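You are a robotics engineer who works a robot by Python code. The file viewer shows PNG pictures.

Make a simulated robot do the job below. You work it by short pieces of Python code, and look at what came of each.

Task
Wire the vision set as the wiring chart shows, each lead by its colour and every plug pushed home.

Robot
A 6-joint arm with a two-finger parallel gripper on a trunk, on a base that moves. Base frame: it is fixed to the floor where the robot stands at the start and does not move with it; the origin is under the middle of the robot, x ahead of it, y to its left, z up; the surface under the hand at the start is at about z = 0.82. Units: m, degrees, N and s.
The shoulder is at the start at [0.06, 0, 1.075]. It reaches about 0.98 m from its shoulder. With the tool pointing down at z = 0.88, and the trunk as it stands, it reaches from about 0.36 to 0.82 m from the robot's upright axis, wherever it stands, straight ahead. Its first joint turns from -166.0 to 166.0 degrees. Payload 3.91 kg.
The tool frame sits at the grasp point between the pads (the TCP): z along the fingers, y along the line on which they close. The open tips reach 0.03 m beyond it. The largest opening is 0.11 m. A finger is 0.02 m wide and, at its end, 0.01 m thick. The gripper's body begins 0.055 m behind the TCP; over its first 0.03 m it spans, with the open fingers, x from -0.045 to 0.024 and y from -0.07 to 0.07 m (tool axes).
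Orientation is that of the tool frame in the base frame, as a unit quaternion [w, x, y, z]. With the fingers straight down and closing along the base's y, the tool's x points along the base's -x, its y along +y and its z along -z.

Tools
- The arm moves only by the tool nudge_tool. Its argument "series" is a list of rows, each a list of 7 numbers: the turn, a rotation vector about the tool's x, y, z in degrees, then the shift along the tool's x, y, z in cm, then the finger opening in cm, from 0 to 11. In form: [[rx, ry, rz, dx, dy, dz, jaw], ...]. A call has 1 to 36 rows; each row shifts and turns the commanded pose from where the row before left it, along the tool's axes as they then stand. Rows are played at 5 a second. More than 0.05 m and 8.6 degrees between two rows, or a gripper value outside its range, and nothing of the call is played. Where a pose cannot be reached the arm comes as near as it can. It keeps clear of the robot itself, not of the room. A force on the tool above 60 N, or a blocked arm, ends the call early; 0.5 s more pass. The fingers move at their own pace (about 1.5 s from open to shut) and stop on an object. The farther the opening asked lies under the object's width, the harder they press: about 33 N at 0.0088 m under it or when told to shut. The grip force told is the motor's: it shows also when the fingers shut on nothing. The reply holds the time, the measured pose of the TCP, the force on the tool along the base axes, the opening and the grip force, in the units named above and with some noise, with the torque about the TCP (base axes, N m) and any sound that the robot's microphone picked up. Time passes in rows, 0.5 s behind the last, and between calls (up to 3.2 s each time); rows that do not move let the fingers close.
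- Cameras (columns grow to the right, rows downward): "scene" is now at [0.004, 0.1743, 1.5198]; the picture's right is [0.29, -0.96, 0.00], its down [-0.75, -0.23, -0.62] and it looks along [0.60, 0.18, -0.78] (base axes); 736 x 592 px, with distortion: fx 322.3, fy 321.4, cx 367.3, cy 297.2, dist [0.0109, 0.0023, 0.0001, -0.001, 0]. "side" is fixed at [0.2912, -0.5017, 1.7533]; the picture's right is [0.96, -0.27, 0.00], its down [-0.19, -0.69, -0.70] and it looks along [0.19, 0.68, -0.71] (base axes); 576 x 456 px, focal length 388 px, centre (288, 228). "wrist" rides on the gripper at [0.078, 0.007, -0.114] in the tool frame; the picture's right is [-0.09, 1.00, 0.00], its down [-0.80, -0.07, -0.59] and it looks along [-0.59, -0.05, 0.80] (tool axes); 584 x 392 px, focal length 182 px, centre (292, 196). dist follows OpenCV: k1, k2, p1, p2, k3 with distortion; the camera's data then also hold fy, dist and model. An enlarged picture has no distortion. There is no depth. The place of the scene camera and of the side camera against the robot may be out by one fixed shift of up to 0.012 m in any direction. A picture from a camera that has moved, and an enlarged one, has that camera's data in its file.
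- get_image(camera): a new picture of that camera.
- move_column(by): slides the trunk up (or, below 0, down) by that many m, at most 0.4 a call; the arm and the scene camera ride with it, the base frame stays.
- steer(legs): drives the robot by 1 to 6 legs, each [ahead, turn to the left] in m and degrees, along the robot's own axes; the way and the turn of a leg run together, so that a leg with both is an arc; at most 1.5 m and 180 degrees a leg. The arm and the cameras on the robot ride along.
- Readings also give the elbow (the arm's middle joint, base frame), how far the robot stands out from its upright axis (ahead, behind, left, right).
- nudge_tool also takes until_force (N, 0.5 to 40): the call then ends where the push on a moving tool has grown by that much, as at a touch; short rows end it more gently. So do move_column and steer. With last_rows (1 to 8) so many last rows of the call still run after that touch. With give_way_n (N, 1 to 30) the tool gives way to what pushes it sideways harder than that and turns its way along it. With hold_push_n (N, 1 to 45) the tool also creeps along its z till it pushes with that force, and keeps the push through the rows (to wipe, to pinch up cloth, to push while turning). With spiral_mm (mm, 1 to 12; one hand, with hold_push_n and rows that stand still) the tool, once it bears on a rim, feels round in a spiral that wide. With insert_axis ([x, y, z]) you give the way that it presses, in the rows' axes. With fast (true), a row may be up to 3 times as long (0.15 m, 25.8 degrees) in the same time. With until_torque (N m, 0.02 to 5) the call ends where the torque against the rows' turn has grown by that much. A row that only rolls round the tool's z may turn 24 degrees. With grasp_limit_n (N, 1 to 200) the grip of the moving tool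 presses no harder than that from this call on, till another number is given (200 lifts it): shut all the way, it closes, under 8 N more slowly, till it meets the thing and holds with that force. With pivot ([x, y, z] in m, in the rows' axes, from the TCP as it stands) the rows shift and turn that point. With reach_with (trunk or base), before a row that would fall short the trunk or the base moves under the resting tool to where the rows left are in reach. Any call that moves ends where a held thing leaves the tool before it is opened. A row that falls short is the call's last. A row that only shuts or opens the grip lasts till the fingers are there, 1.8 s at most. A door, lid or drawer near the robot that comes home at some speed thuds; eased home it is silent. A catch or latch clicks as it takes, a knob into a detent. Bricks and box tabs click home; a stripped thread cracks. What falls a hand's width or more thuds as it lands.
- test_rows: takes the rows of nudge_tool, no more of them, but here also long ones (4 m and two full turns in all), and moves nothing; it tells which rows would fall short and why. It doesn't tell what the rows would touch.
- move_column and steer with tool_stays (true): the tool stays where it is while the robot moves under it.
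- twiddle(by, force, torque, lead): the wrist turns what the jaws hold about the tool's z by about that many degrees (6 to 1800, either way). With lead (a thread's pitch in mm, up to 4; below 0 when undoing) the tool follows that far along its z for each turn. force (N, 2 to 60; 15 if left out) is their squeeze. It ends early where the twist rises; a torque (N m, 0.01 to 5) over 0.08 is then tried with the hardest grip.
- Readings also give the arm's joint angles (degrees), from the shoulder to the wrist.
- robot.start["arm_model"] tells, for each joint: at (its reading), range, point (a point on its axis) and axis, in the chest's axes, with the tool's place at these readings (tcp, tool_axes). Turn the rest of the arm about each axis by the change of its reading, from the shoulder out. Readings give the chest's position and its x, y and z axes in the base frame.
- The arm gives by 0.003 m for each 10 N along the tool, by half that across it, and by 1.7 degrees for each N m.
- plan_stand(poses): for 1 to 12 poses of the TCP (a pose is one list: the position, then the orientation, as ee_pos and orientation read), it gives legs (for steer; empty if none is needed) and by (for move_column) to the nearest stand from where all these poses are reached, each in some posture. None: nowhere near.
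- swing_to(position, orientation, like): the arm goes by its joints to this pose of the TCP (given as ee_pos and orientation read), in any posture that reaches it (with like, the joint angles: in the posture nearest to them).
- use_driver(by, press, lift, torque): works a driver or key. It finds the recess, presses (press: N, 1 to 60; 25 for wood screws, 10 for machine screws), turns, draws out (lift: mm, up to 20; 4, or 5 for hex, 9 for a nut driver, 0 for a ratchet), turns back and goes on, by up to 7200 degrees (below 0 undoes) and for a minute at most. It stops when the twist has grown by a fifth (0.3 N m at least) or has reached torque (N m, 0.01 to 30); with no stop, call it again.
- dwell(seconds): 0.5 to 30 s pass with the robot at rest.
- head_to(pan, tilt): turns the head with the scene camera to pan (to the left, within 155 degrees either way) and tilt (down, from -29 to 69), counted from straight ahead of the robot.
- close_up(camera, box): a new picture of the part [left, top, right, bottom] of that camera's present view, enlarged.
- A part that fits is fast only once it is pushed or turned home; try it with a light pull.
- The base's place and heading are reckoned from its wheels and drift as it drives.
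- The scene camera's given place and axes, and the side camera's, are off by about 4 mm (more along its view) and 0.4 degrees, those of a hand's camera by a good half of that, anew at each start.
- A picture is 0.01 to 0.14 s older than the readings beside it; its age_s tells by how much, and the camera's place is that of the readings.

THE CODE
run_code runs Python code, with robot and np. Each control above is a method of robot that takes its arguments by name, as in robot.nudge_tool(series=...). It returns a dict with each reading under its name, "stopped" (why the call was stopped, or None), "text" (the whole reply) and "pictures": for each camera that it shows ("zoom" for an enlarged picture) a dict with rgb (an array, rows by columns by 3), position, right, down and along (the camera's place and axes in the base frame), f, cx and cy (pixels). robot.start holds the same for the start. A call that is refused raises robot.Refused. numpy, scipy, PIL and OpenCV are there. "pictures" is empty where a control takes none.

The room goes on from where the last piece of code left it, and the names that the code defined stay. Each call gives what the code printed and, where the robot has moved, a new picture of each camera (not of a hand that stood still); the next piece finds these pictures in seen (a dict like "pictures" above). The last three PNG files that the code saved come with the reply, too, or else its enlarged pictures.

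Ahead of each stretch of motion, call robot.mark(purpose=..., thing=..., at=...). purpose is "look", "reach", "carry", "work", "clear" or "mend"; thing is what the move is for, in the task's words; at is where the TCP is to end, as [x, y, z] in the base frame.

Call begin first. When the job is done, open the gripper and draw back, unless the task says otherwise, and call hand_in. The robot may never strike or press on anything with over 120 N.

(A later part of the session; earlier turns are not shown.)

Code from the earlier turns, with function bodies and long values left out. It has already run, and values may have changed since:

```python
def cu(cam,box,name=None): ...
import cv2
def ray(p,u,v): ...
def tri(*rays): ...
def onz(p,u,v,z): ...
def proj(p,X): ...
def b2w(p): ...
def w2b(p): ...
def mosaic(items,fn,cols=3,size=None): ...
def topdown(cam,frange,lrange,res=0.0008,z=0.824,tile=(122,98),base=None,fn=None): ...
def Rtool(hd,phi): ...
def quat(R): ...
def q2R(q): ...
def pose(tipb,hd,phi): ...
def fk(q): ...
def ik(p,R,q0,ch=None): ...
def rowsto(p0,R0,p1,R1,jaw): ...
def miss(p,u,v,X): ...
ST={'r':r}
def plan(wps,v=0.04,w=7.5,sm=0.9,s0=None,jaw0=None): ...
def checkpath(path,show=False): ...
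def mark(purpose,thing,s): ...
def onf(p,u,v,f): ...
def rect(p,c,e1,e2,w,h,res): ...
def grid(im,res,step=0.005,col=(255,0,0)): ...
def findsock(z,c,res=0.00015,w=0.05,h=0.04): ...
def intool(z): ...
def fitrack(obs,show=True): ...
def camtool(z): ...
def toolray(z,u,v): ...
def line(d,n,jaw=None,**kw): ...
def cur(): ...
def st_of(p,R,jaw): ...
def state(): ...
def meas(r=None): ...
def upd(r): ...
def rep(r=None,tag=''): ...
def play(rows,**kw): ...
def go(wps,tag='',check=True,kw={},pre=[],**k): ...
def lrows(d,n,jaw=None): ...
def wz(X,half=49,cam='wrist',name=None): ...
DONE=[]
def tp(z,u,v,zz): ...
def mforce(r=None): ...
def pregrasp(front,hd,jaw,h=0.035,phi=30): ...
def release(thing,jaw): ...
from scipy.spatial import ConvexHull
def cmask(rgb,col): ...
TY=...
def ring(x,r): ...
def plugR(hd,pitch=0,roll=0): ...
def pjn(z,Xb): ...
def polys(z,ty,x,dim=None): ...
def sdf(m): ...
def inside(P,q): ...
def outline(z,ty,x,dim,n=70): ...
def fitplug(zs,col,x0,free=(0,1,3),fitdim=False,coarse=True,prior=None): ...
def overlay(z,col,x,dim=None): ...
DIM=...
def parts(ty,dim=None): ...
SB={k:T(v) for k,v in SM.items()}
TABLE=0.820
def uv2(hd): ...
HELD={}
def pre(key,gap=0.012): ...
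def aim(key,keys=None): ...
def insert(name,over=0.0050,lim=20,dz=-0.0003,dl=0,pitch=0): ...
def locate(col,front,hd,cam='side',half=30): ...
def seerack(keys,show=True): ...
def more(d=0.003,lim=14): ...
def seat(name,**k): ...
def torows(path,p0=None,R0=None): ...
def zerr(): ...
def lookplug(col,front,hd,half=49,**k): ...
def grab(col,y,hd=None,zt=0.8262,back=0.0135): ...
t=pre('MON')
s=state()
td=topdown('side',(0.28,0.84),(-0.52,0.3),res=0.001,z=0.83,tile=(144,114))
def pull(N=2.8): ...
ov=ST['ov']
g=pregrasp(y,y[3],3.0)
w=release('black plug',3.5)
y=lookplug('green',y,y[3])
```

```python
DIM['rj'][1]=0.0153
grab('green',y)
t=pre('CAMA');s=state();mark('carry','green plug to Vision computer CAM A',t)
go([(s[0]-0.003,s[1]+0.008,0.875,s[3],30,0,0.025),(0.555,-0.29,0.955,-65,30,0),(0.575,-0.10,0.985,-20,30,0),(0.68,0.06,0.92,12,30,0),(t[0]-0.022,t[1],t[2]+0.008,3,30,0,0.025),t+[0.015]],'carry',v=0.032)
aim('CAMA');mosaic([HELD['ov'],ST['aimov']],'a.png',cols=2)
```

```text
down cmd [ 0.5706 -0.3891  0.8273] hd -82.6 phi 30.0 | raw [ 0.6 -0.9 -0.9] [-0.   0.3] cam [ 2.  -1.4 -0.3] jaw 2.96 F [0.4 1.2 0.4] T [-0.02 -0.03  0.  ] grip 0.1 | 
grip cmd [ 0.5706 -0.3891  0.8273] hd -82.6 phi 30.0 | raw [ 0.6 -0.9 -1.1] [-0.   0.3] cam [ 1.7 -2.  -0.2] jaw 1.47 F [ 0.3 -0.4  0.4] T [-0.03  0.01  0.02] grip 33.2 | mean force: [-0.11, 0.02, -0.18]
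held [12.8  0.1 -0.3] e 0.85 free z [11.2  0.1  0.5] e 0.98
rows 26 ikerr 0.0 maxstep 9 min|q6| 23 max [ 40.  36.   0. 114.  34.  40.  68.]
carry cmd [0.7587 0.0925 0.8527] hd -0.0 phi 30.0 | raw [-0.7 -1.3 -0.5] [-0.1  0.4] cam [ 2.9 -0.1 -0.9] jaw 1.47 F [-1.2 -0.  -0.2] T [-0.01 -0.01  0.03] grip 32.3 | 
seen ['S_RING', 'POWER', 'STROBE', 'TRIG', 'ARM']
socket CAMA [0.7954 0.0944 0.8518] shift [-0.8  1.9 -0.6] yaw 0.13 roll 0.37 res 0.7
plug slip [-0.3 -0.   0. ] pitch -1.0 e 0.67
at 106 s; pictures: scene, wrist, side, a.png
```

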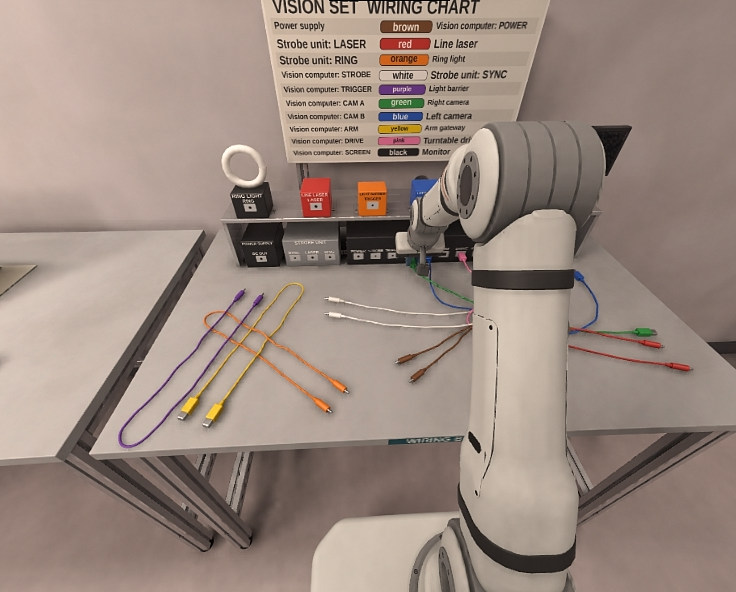

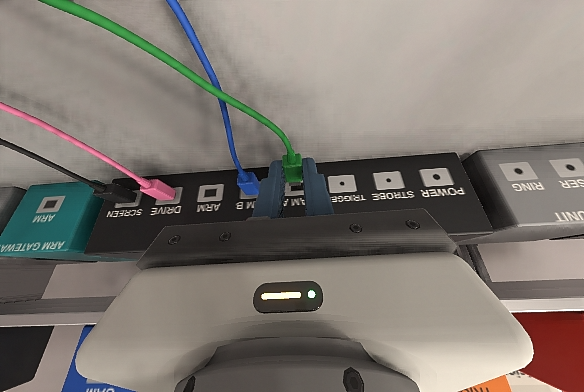

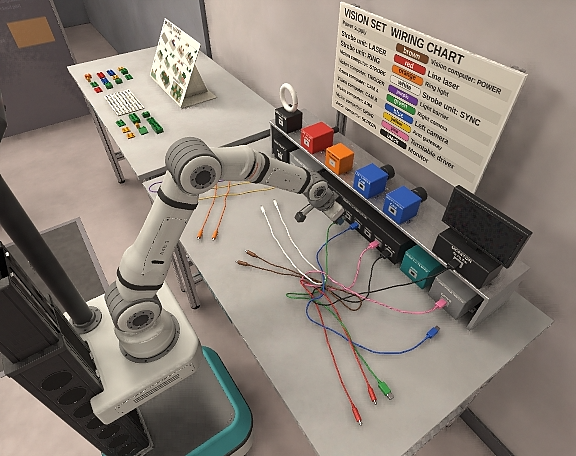

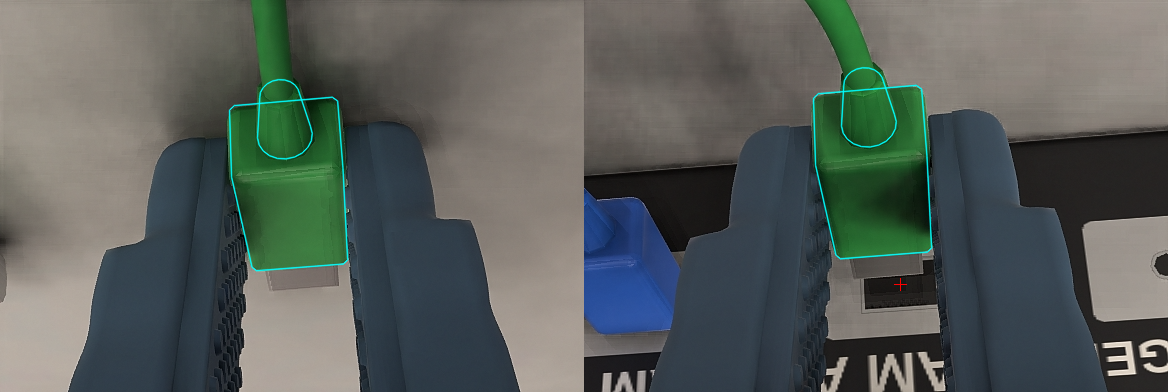

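```python
print(seat('Vision computer CAM A',dz=-0.0008,over=0.0082))
td=topdown('side',(0.28,0.84),(-0.52,0.4),res=0.001,z=0.83,tile=(144,114))
mosaic([td],'td.png');mosaic([ST['seat']],'a.png')
```

```text
push cmd [0.7908 0.0944 0.8513] hd 0.1 phi 30.0 | raw [-5.4 -2.7 -1.1] [-0.1 -0.1] cam [-5.  -1.7  0.3] jaw 1.47 F [-13.8  -3.9   3.1] T [-0.12  0.23 -0.11] grip 33.3 | heard: snap
depth vs home 2.9 mm snap True
pull cmd [0.7843 0.0943 0.8513] hd 0.1 phi 30.0 | raw [ 0.9 -2.6 -1.5] [-0.3  0.5] cam [ 1.2 -0.7 -1.6] jaw 1.47 F [ 2.1 -4.7  1.3] T [-0.09 -0.1  -0.11] grip 33.3 | mean force: [3.36, -4.28, 1.62]
pull force [ 1.8 -5.1  1.6]
True
at 111 s; pictures: scene, wrist, side, td.png, a.png
```

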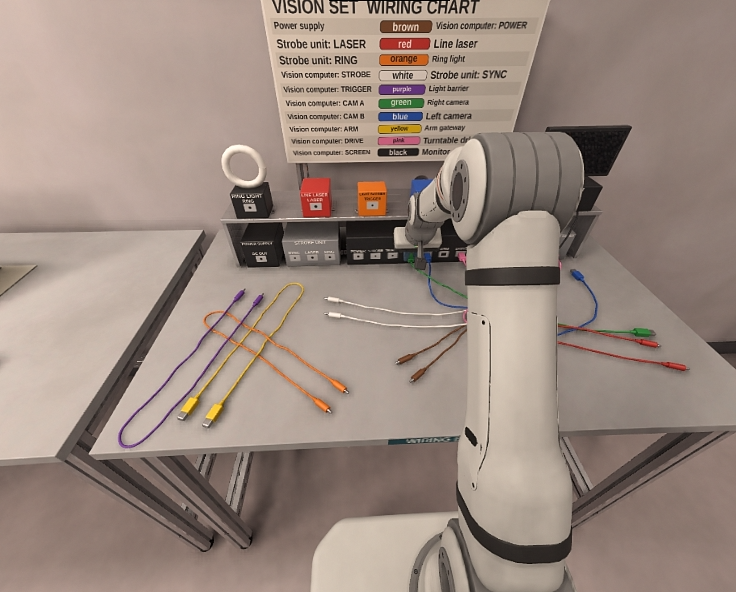

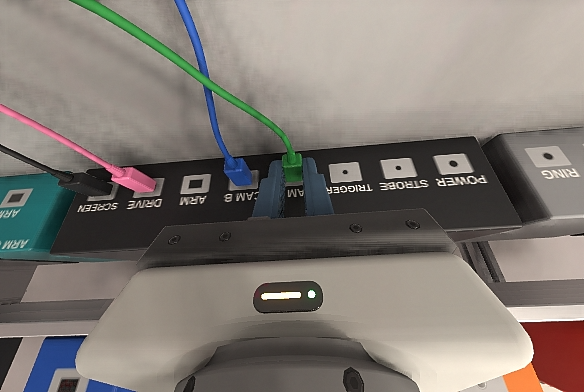

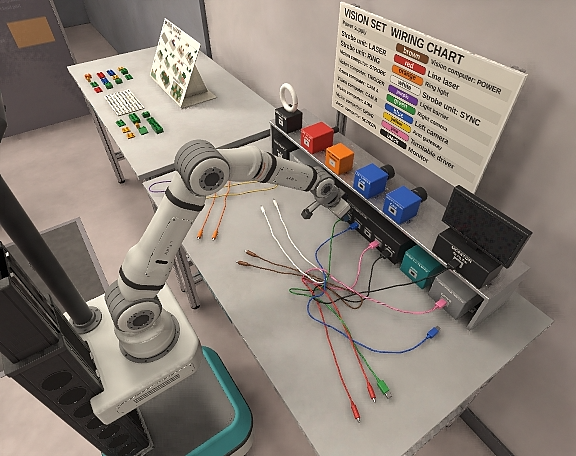

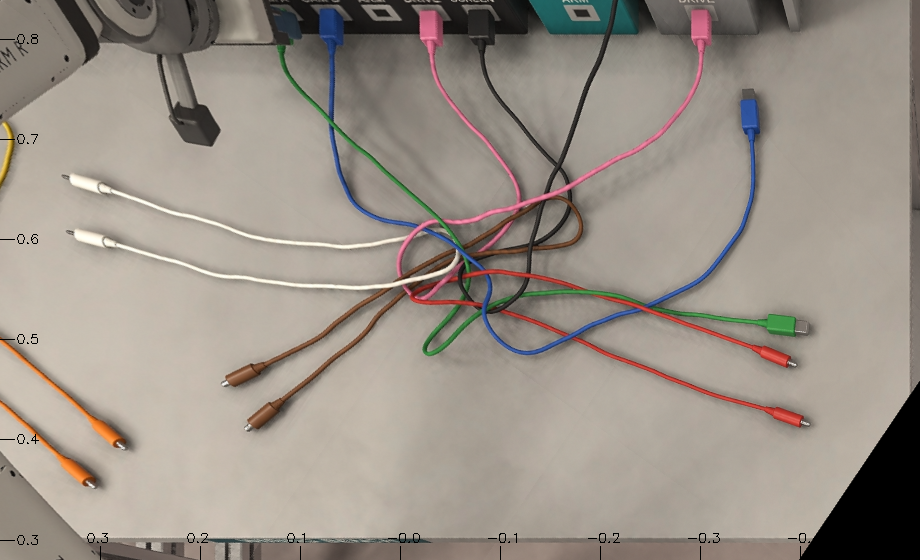

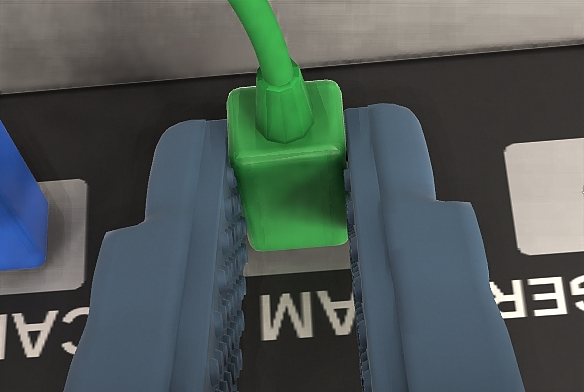

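```python
y=locate('white',[0.657,0.326],72,'scene',half=36);ov=ST['ov']
g=pregrasp(y,y[3],2.8)
w=release('green plug',2.8);mark('reach','white plug',g)
go([w,(0.70,0.22,0.895,40,30,2.8,0.03),g+[0.02]],'pre')
y=lookplug('white',y,y[3]);mosaic([ov,ST['ov']],'a.png',cols=2)
```

```text
located white [0.6501 0.3158 0.826 ] hd 72.8 e 1.06
rows 15 ikerr 0.0 maxstep 11 min|q6| 25 max [  9.  32.   0. 103.  39.  45.  90.]
pre cmd [0.6466 0.3043 0.861 ] hd 72.8 phi 30.0 | raw [-0.2  0.9 -3.7] [-0.2 -0.2] cam [-1.4  2.3 -2.7] jaw 2.80 F [-0.6 -0.1  0.6] T [-0.04 -0.01 -0.04] grip 0.1 | 
plug white [0.6513 0.3131 0.8293] hd 73.7 e 0.74
at 115 s; pictures: scene, wrist, side, a.png
```

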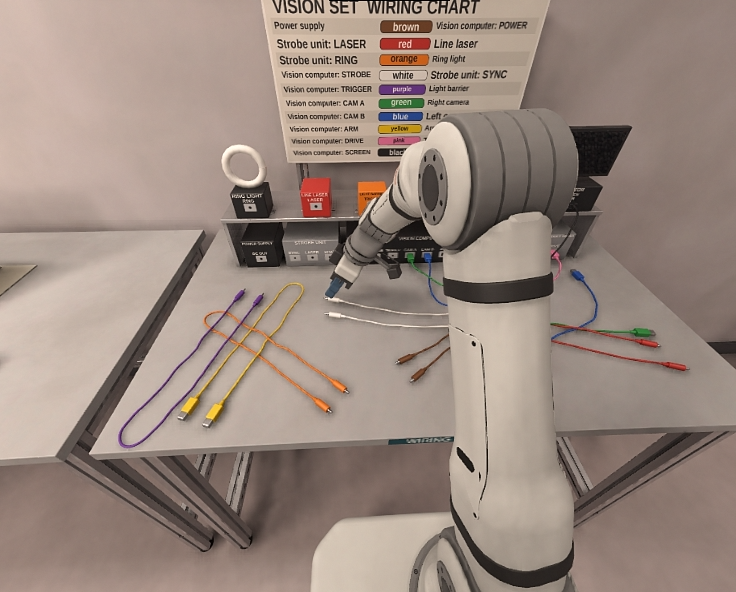

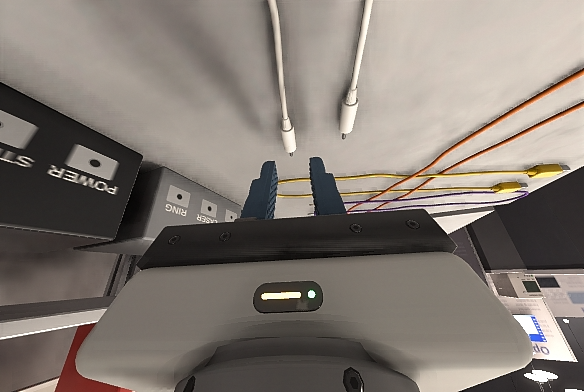

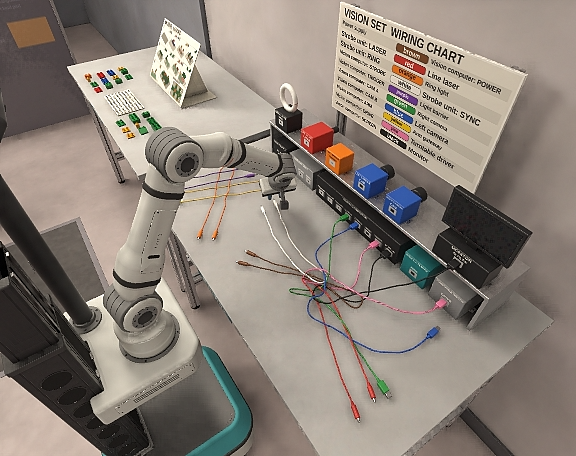

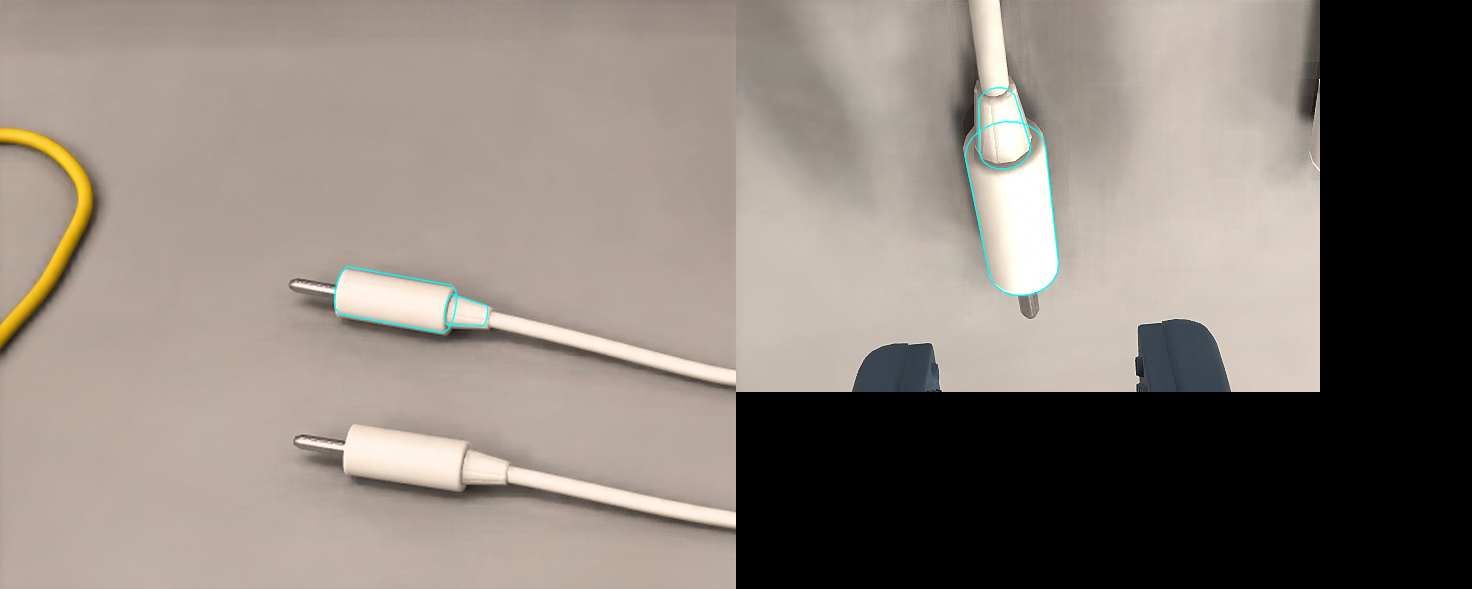

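```python
def grab(col,y,hd=None,zt=0.8260,back=0.0145):
    hd=y[3] if hd is None else hd;s=state();hd+=360*np.round((ST['hd']-hd)/360);z0=zt;zt=zt-zerr()
    c=y[:3]-uv2(y[3])*back;g=[c[0],c[1],zt,hd,s[4],s[5]]
    mark('reach',col+' plug',g)
    go([[c[0],c[1],zt+0.018,hd,s[4],s[5]],g],'down',v=0.014,sm=0.7,check=False)
    fz=ST['r']['wrist_force'][2];hi=state()[2]+zerr()-z0
    dz=max(0,fz-2)*0.00025 if fz>2 else -max(0,hi-0.0003)
    play(lrows((0,0,dz),1,0)+lrows((0,0,0),1,0));rep(tag='grip')
    s=state();z=wz(s[:3]);zz=s[2]+zerr()
    if fz>2 or mforce()[2]>1.5: zz=0.8251
    zz=max(zz,0.8251)
    x0=np.r_[s[:2]+uv2(hd)[:2]*back,s[2]+TABLE+DIM[TY[col]][2]/2-zz,hd,0,0]
    yy,d,e=fitplug([z],col,x0,free=(0,1),coarse=False);y3,_,e3=fitplug([z],col,yy,free=(0,1,2),coarse=False)
    Rp=plugR(hd);HELD.update(col=col,off=Rp.T@(yy[:3]-s[:3]),z=z,ov=overlay(z,col,yy),phi=s[4])
    print('held',np.round(HELD['off']*1e3,1),'e %.2f'%e,'free z',np.round(Rp.T@(y3[:3]-s[:3])*1e3,1),'e %.2f'%e3)
grab('white',y)
t=pre('STROBE');s=state();mark('carry','white plug to Vision computer STROBE',t)
go([(s[0]+0.002,s[1]-0.003,0.865,s[3]-5,30,0,0.02),(0.705,0.235,0.88,30,30,0),(t[0]-0.022,t[1]+0.003,t[2]+0.006,4,30,0,0.02),t+[0.015]],'carry',v=0.028)
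aim('STROBE');mosaic([HELD['ov'],ST['aimov']],'a.png',cols=2)
```

```text
down cmd [0.6473 0.2991 0.8293] hd 73.7 phi 30.0 | raw [ 0.4 -1.  -3. ] [-0.2 -0.2] cam [-0.2  1.6 -3.3] jaw 2.80 F [-0.5  0.7 -1.1] T [-0.03  0.06  0.02] grip 0.0 | 
grip cmd [0.6473 0.2991 0.8293] hd 73.7 phi 30.0 | raw [ 0.8 -1.  -3. ] [ 0.2 -0.3] cam [-0.6  1.2 -2.9] jaw 1.07 F [-0.5  0.5  0.6] T [ 0.01 -0.01 -0.01] grip 32.6 | mean force: [-0.09, 0.16, 0.14]
held [21.  -0.5 -0.4] e 3.14 free z [ 44.6  -0.7 -12.4] e 2.00
rows 15 ikerr 0.0 maxstep 14 min|q6| 22 max [  9.  28.   0. 104.  42.  43.  94.]
carry cmd [0.7492 0.1892 0.8531] hd -0.0 phi 30.0 | raw [ 0.8 -1.1 -1.8] [0.1 0.3] cam [ 1.6  0.6 -1.9] jaw 1.07 F [ 0.2  0.6 -0.6] T [-0.02 -0.03  0.01] grip 32.4 | 
seen ['SYNC', 'S_LASER', 'S_RING', 'POWER', 'STROBE', 'TRIG', 'ARM']
socket STROBE [0.7947 0.1881 0.8527] shift [-1.6 -1.  -0.1] yaw -0.04 roll 0.02 res 1.0
plug slip [-1.7  0.6  0. ] pitch -4.6 e 4.54
at 121 s; pictures: scene, wrist, side, a.png
```

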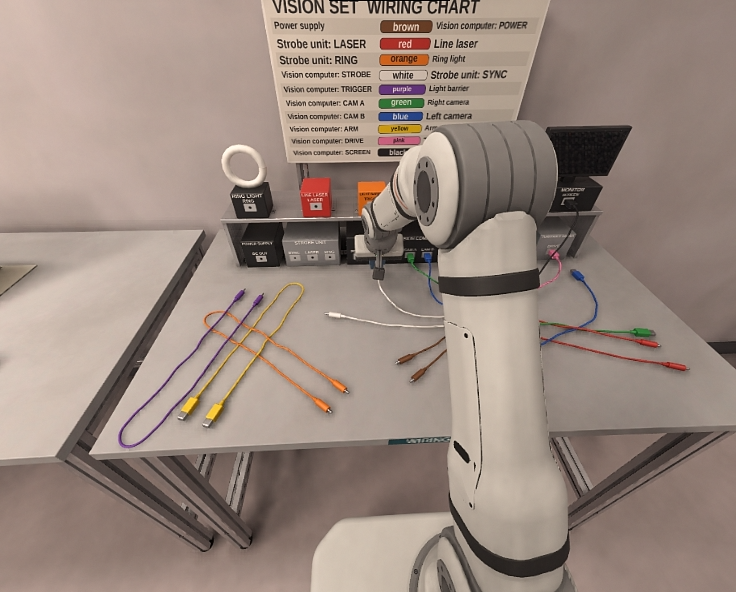

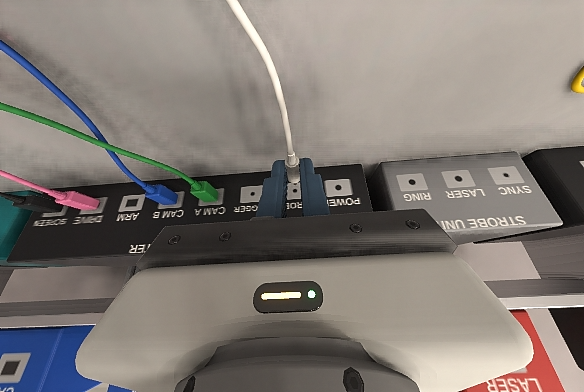

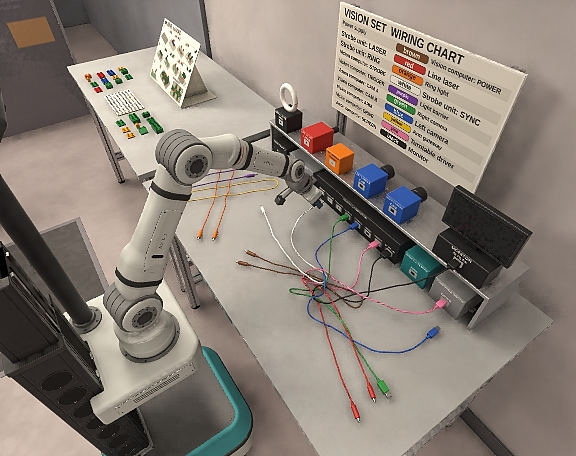

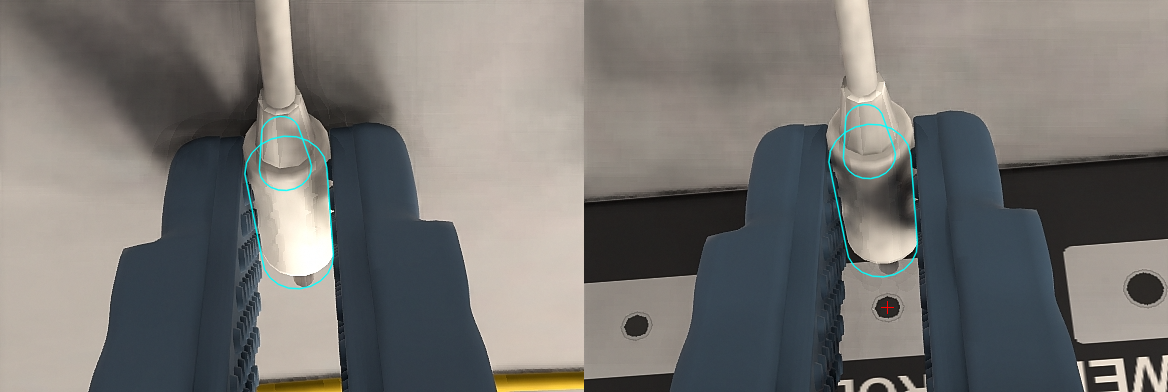

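```python
def ov2(z,col,x):
    im=overlay(z,col,x);ty=TY[col];tl=DIM[ty][3];R=plugR(*x[3:6])
    if ty in('dc','jack'):
        r_=0.00175 if ty=='jack' else 0.00275;P=np.r_[ring(0,r_),ring(tl-r_,r_),ring(tl-0.3*r_,0.7*r_),[[tl,0,0]]]
    else:
        w,h={'rj':(.006,.004),'usb':(.006,.00225),'hdmi':(.007,.00225)}[ty];P=np.array([[a,b*w,c*h] for a in(0,tl) for b in(-1,1) for c in(-1,1)])
    uv=pjn(z,P@R.T+x[:3]);cv2.polylines(im,[np.round((uv[ConvexHull(uv).vertices]-.5)*16).astype('i4')],True,(255,0,0),1,cv2.LINE_AA,4);return im
def crop(im,k=2): return cv2.resize(im[50:330,200:390],None,fx=k,fy=k,interpolation=cv2.INTER_CUBIC)
s=state();z=ST['aimz'];ims=[]
for off in [(0.0135,0,-0.0002),(0.0148,0,-0.0002),(0.016,0,-0.0002)]:
    ims.append(crop(ov2(z,'white',np.r_[s[:3]+np.array(off),s[3],0,0])))
mosaic(ims+[crop(z['rgb'])],'a.png',cols=4)
```

```text
at 121 s; pictures: a.png
```

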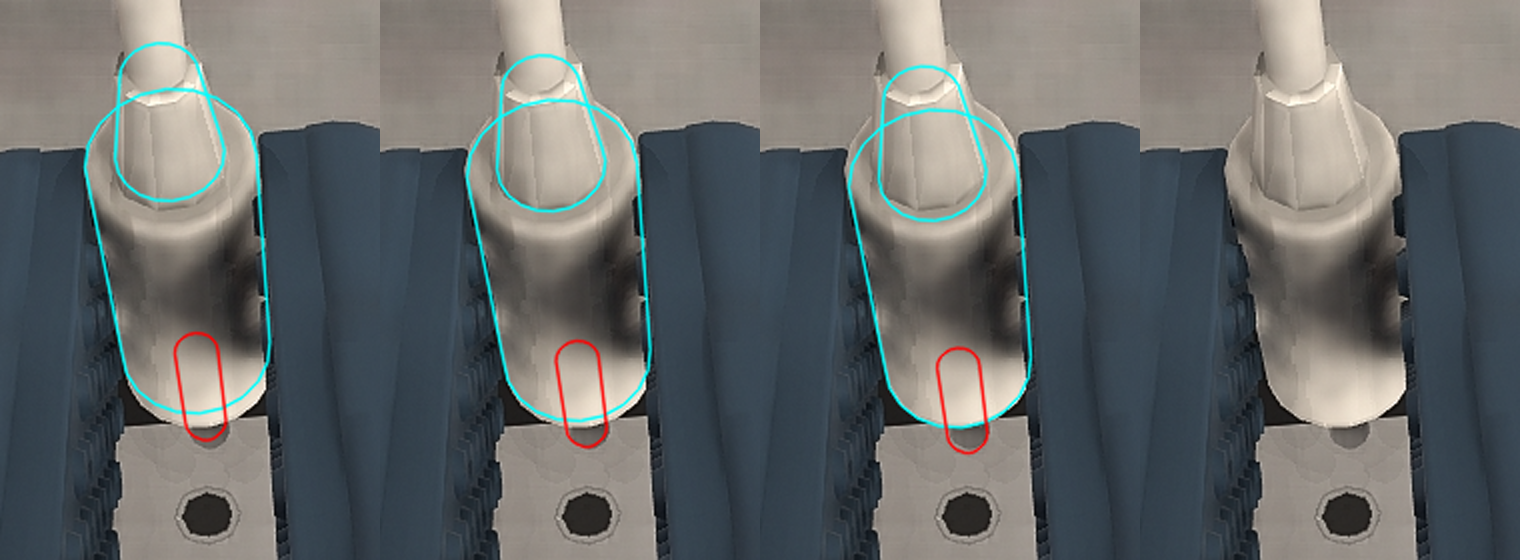

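```python
HELD['off']=np.array([0.0142,0.0001,0.0001]);ST['lat']=0.0001
print(seat('Vision computer STROBE',dz=-0.0003))
y=locate('white',[0.61,0.32],75,'scene',half=36);mosaic([ST['seat'],ST['ov'][100:492]],'a.png',cols=2)
```

```text
push cmd [0.7877 0.188  0.8523] hd -0.0 phi 30.0 | raw [-4.6 -1.3 -2.4] [ 0.4 -0.2] cam [-3.5  1.8 -2.4] jaw 1.07 F [-11.5   2.7   0.3] T [0.04 0.25 0.04] grip 32.8 | heard: snap
depth vs home 3.0 mm snap True
pull cmd [0.7818 0.1881 0.8523] hd -0.0 phi 30.0 | raw [ 1.3 -1.3 -2.7] [0.2 0.5] cam [ 2.4  0.8 -2.6] jaw 1.07 F [ 4.1  2.3 -1. ] T [0.01 0.02 0.05] grip 32.9 | mean force: [3.1, 2.98, -2.17]
pull force [ 3.9  1.8 -2.2]
True
located white [0.5956 0.3113 0.826 ] hd 74.2 e 1.01
at 127 s; pictures: scene, wrist, side, a.png
```

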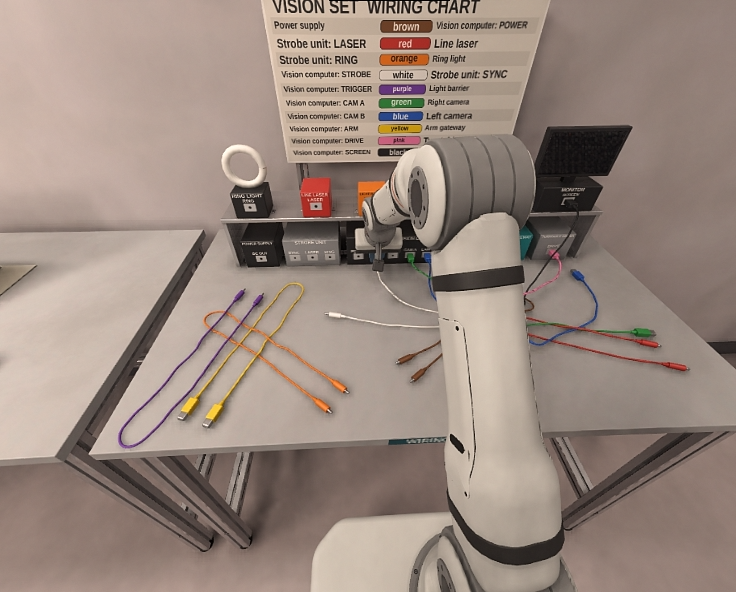

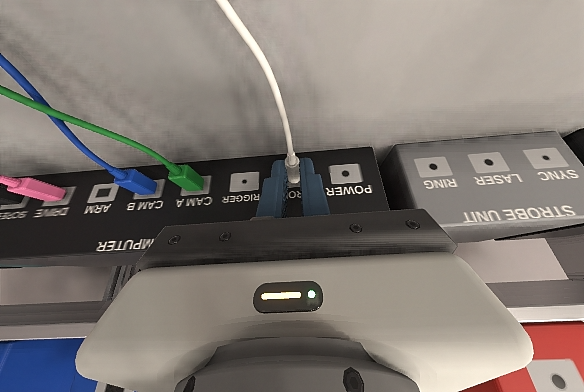

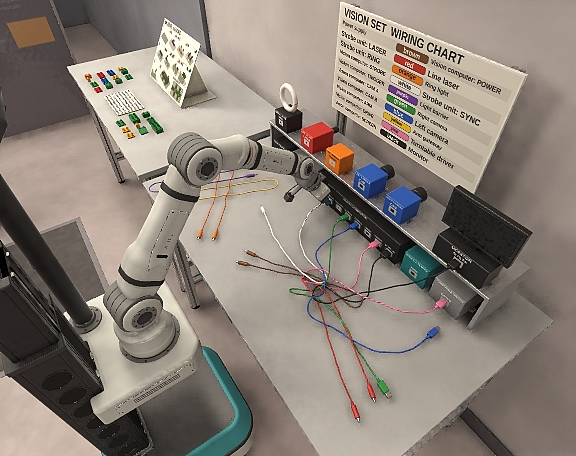

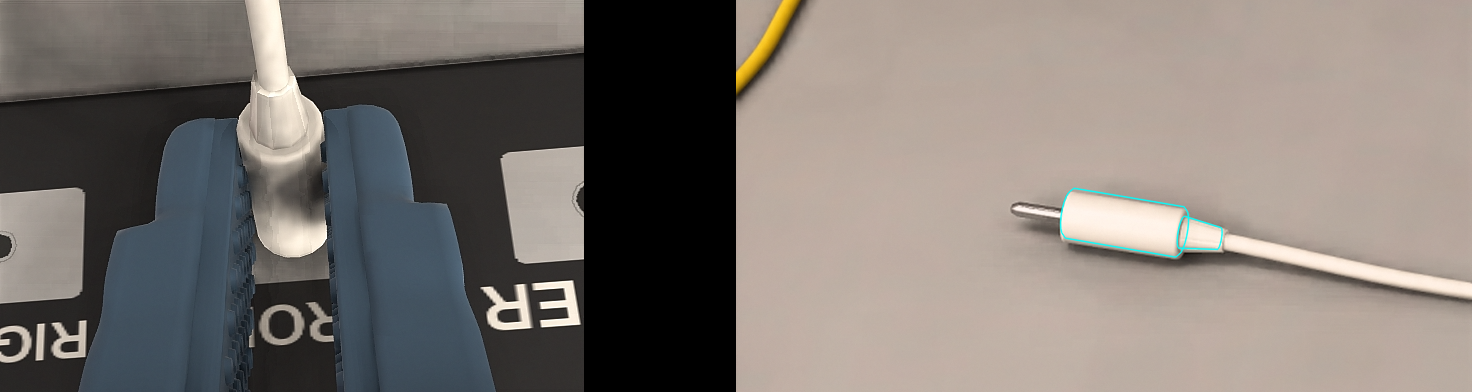

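```python
g=pregrasp(y,y[3],2.7)
w=release('white plug',2.7);mark('reach','white plug',g)
go([w,(0.66,0.265,0.895,45,30,2.7,0.03),g+[0.02]],'pre')
y=lookplug('white',y,y[3]);mosaic([ov2(ST['z'],'white',y)],'a.png',cols=2)
```

```text
rows 15 ikerr 0.0 maxstep 13 min|q6| 26 max [ 10.  32.   0. 112.  42.  42.  94.]
pre cmd [0.5923 0.2998 0.861 ] hd 74.2 phi 30.0 | raw [-0.  -1.7 -5.3] [-0.2 -0.2] cam [ 0.   0.3 -4.5] jaw 2.66 F [-0.6  0.2 -0.2] T [-0.02  0.02  0.01] grip 0.1 | 
plug white [0.5957 0.3099 0.831 ] hd 75.8 e 0.53
at 131 s; pictures: scene, wrist, side, a.png
```

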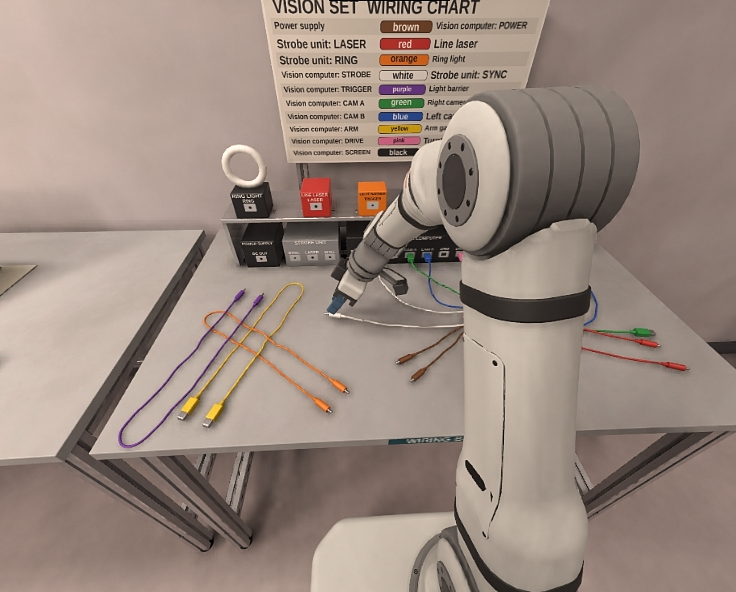

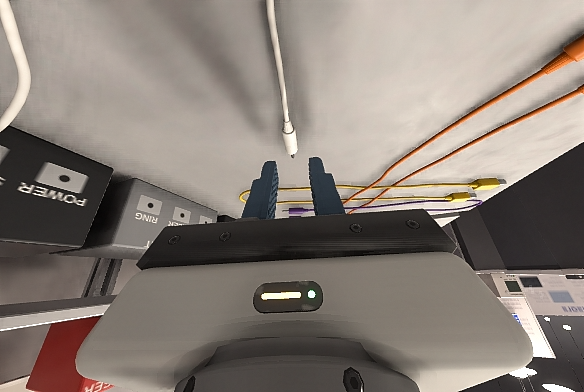

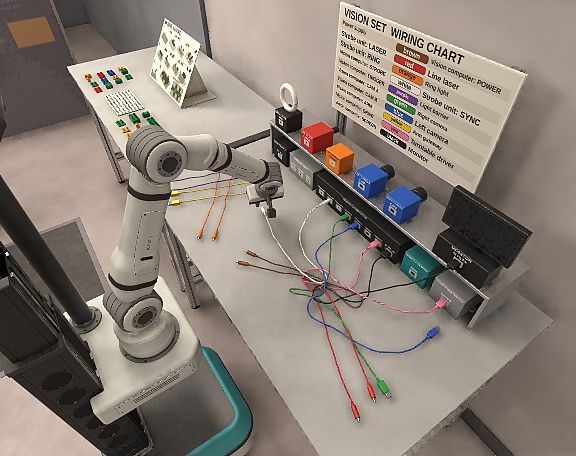

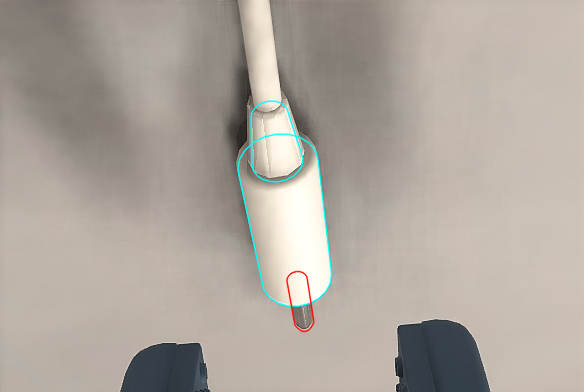

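```python
grab('white',y)
HELD['off']=np.array([0.0145,0.0001,HELD['off'][2]])
def pre(key,gap=0.012):
    o=HELD['off'];S=SB[key];return [S[0]-gap-DIM[TY[HELD['col']]][3]-o[0],S[1],S[2]-o[2],0,HELD['phi'],0]
t=pre('SYNC');s=state();mark('carry','white plug to Strobe unit SYNC',t)
go([(s[0]+0.005,s[1]+0.005,0.865,s[3]-4,30,0,0.02),(0.69,0.39,0.875,35,30,0),(t[0]-0.022,t[1]-0.002,t[2]+0.006,6,30,0,0.018),t+[0.012]],'carry',v=0.022)
aim('SYNC');s=state();z=ST['aimz'];ims=[]
for df in [-0.0015,0,0.0015]:
    ims.append(crop(ov2(z,'white',np.r_[s[:3]+HELD['off']+[df,0,0],s[3],0,0])))
mosaic(ims+[crop(HELD['z']['rgb'])],'a.png',cols=4)
```

```text
down cmd [0.5921 0.2959 0.831 ] hd 75.8 phi 30.0 | raw [ 0.2 -0.4 -3.7] [-0.2 -0.1] cam [-1.   0.5 -2.4] jaw 2.66 F [-0.3 -0.1 -1.2] T [-0.02 -0.03 -0.02] grip 0.0 | 
grip cmd [0.5921 0.2959 0.8295] hd 75.8 phi 30.0 | raw [-0.6 -1.6 -2.1] [-0.2 -0.1] cam [-1.   0.1 -2.2] jaw 1.16 F [ 0.8  0.1 -0.4] T [-0.01 -0.02  0.03] grip 15.7 | 
held [22.5  0.  -1.3] e 1.94 free z [ 42.8   0.1 -13. ] e 1.88
rows 16 ikerr 0.0 maxstep 17 min|q6| 26 max [ 30.  39.   0. 113.  45.  41.  99.]
carry cmd [0.7557 0.4145 0.855 ] hd -0.0 phi 30.0 | raw [ 1.8 -0.4 -3.9] [0.1 0.5] cam [ 2.3  2.2 -3.7] jaw 1.04 F [-0.2 -1.2  0.2] T [-0.01  0.01  0.04] grip 33.4 | 
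seen ['PSU', 'SYNC', 'S_LASER', 'S_RING', 'POWER', 'BARRIER']
socket SYNC [0.7953 0.4108 0.8542] shift [-0.9 -3.7  0.5] yaw 0.22 roll 0.28 res 2.5
plug slip [ 2.4 -0.1  0. ] pitch 0.8 e 5.75
at 137 s; pictures: scene, wrist, side, a.png
```

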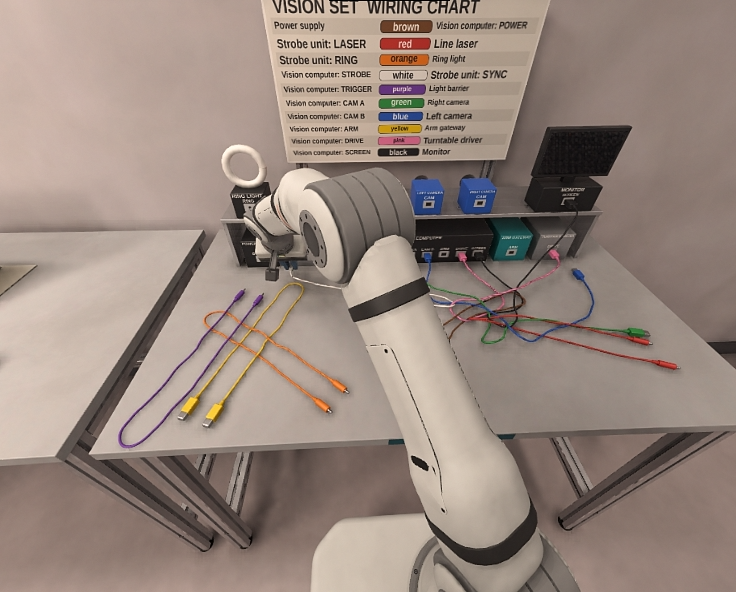

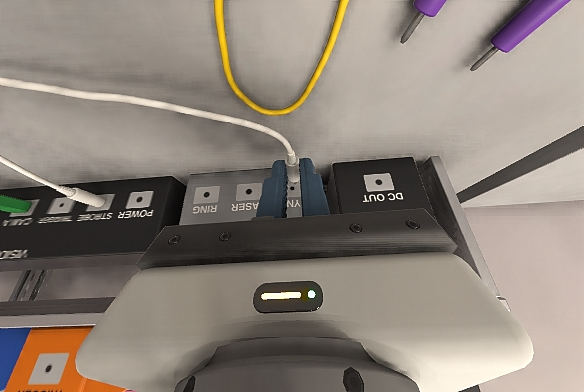

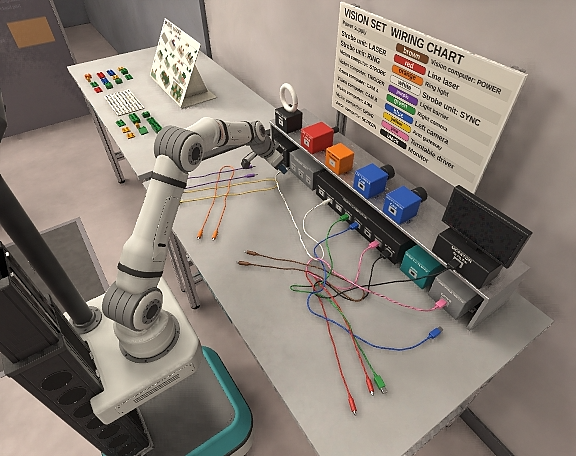

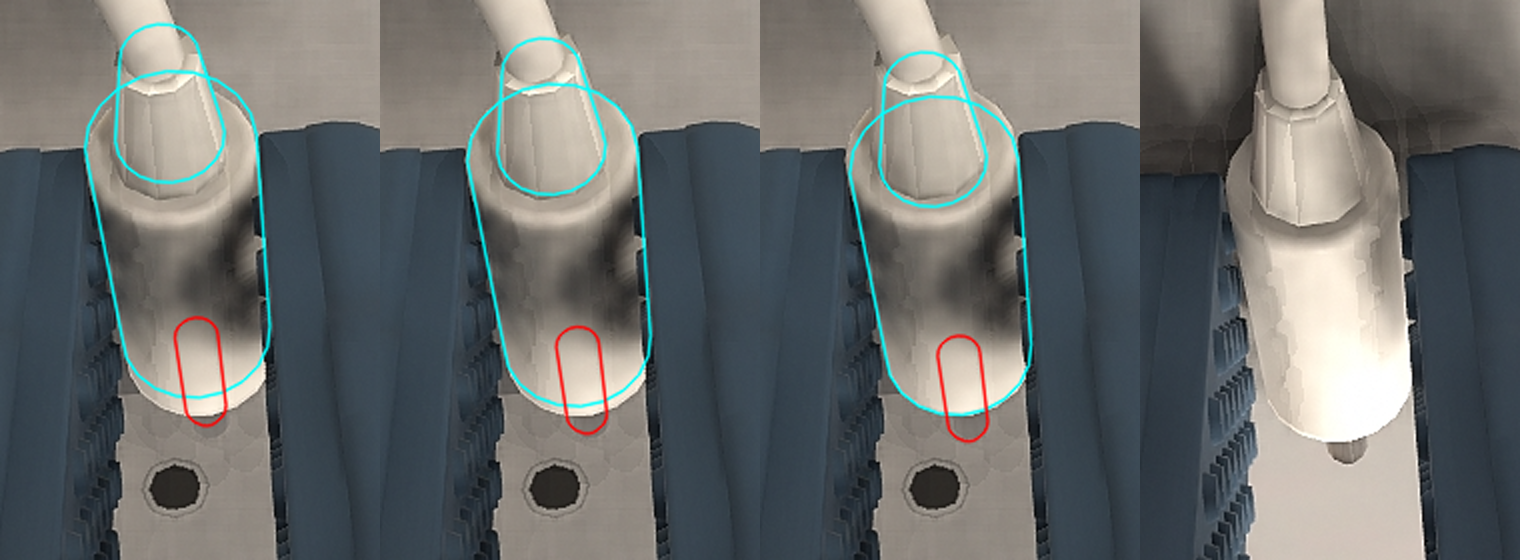

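```python
HELD['off']=np.array([0.0138,0.0,-0.0009]);ST['lat']=0.0
print(seat('Strobe unit SYNC',dz=-0.0003))
td=topdown('side',(0.28,0.84),(-0.52,0.68),res=0.001,z=0.83,tile=(144,114))
mosaic([td],'td.png');mosaic([ST['seat']],'a.png')
```

```text
push cmd [0.7887 0.4108 0.8548] hd 0.2 phi 30.0 | raw [-6.4 -0.3 -3.9] [-0.1 -0.5] cam [-4.8  1.1 -3.8] jaw 1.04 F [-13.1   0.9  -0.7] T [0.03 0.37 0.07] grip 33.2 | heard: snap
depth vs home 1.3 mm snap True
pull cmd [0.7814 0.4108 0.8548] hd 0.2 phi 30.0 | raw [ 1.8  0.9 -3.7] [0.  0.5] cam [ 2.7  0.9 -2.6] jaw 1.04 F [ 3.9  1.1 -1.9] T [ 0.01 -0.01  0.03] grip 32.8 | mean force: [3.56, 1.45, -1.85]
pull force [ 3.8  0.2 -1.8]
True
at 142 s; pictures: scene, wrist, side, td.png, a.png
```

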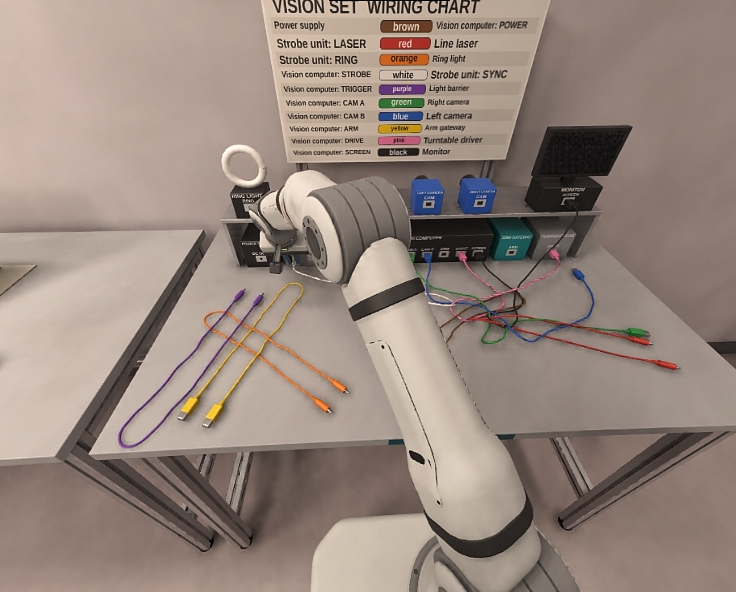

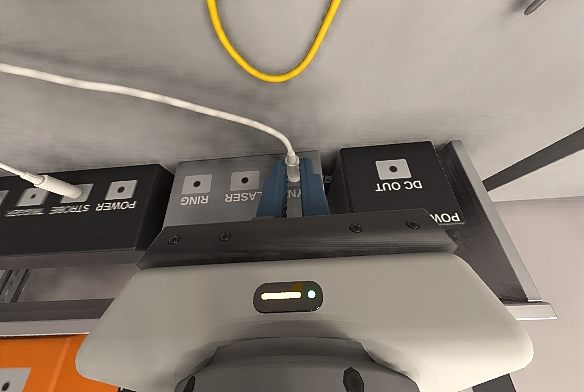

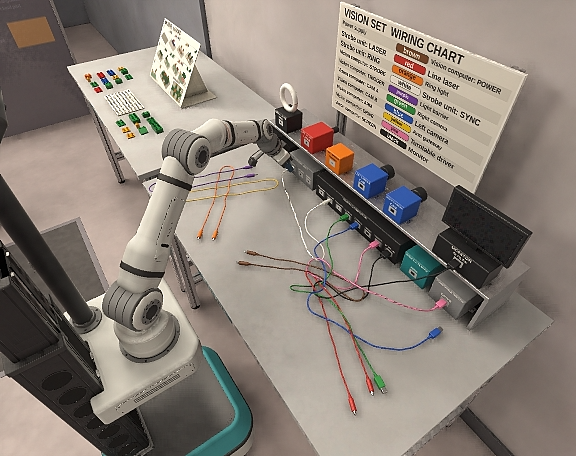

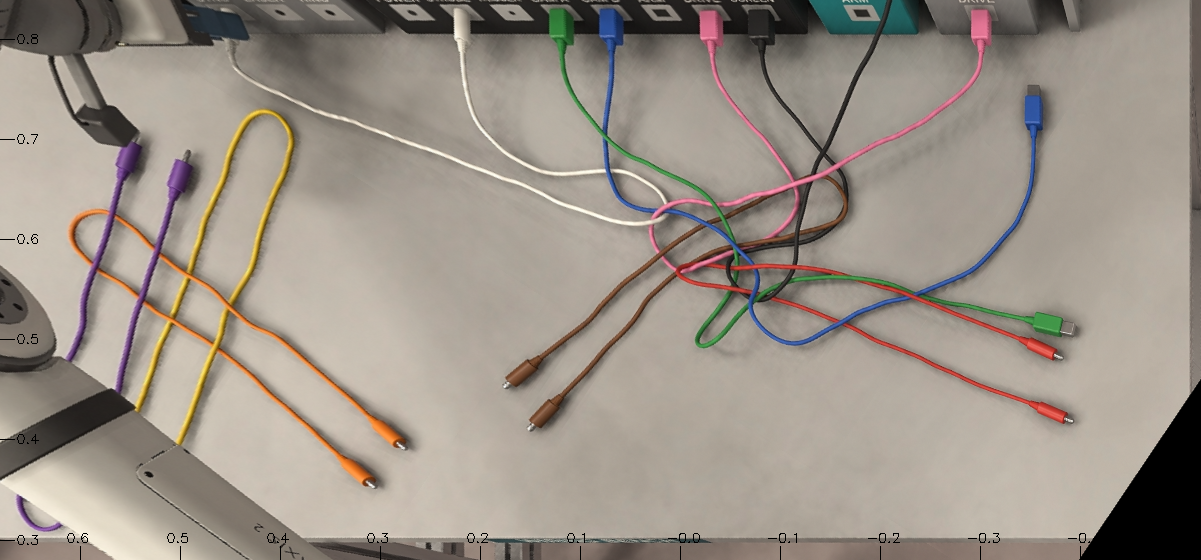

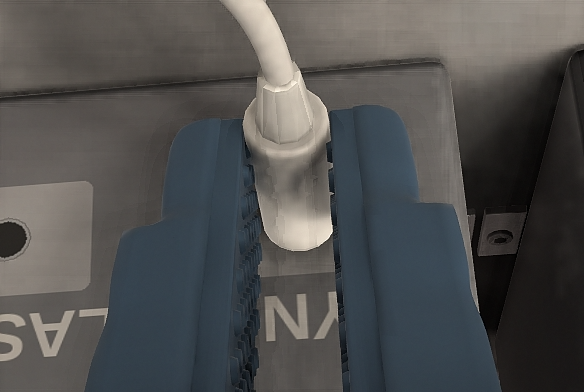

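```python
y=locate('yellow',[0.345,0.51],162,'scene',half=40);ov=ST['ov']
g=pregrasp(y,y[3],3.0,h=0.039)
w=release('white plug',3.0);mark('reach','yellow plug',g)
go([w,(0.56,0.47,0.93,80,30,3.0),(0.39,0.50,0.89,150,30,3.0),g+[0.02]],'pre',w=8)
y=lookplug('yellow',y,y[3]);mosaic([ST['ov']],'a.png',cols=2)
```

```text
located yellow [0.3389 0.5096 0.8263] hd 161.5 e 0.82
rows 26 ikerr 0.0 maxstep 13 min|q6| 30 max [ 45.  42.   0. 103.  36.  70. 131.]
pre cmd [0.3503 0.5058 0.865 ] hd 161.5 phi 30.0 | raw [-1.7 -0.2 -7.8] [ 0.1 -0.7] cam [-0.6  0.6 -7.9] jaw 2.99 F [0.1 0.3 0.2] T [-0.02  0.03 -0.02] grip 0.1 | 
plug yellow [0.3461 0.5059 0.8341] hd 161.4 e 1.81
at 149 s; pictures: scene, wrist, side, a.png
```

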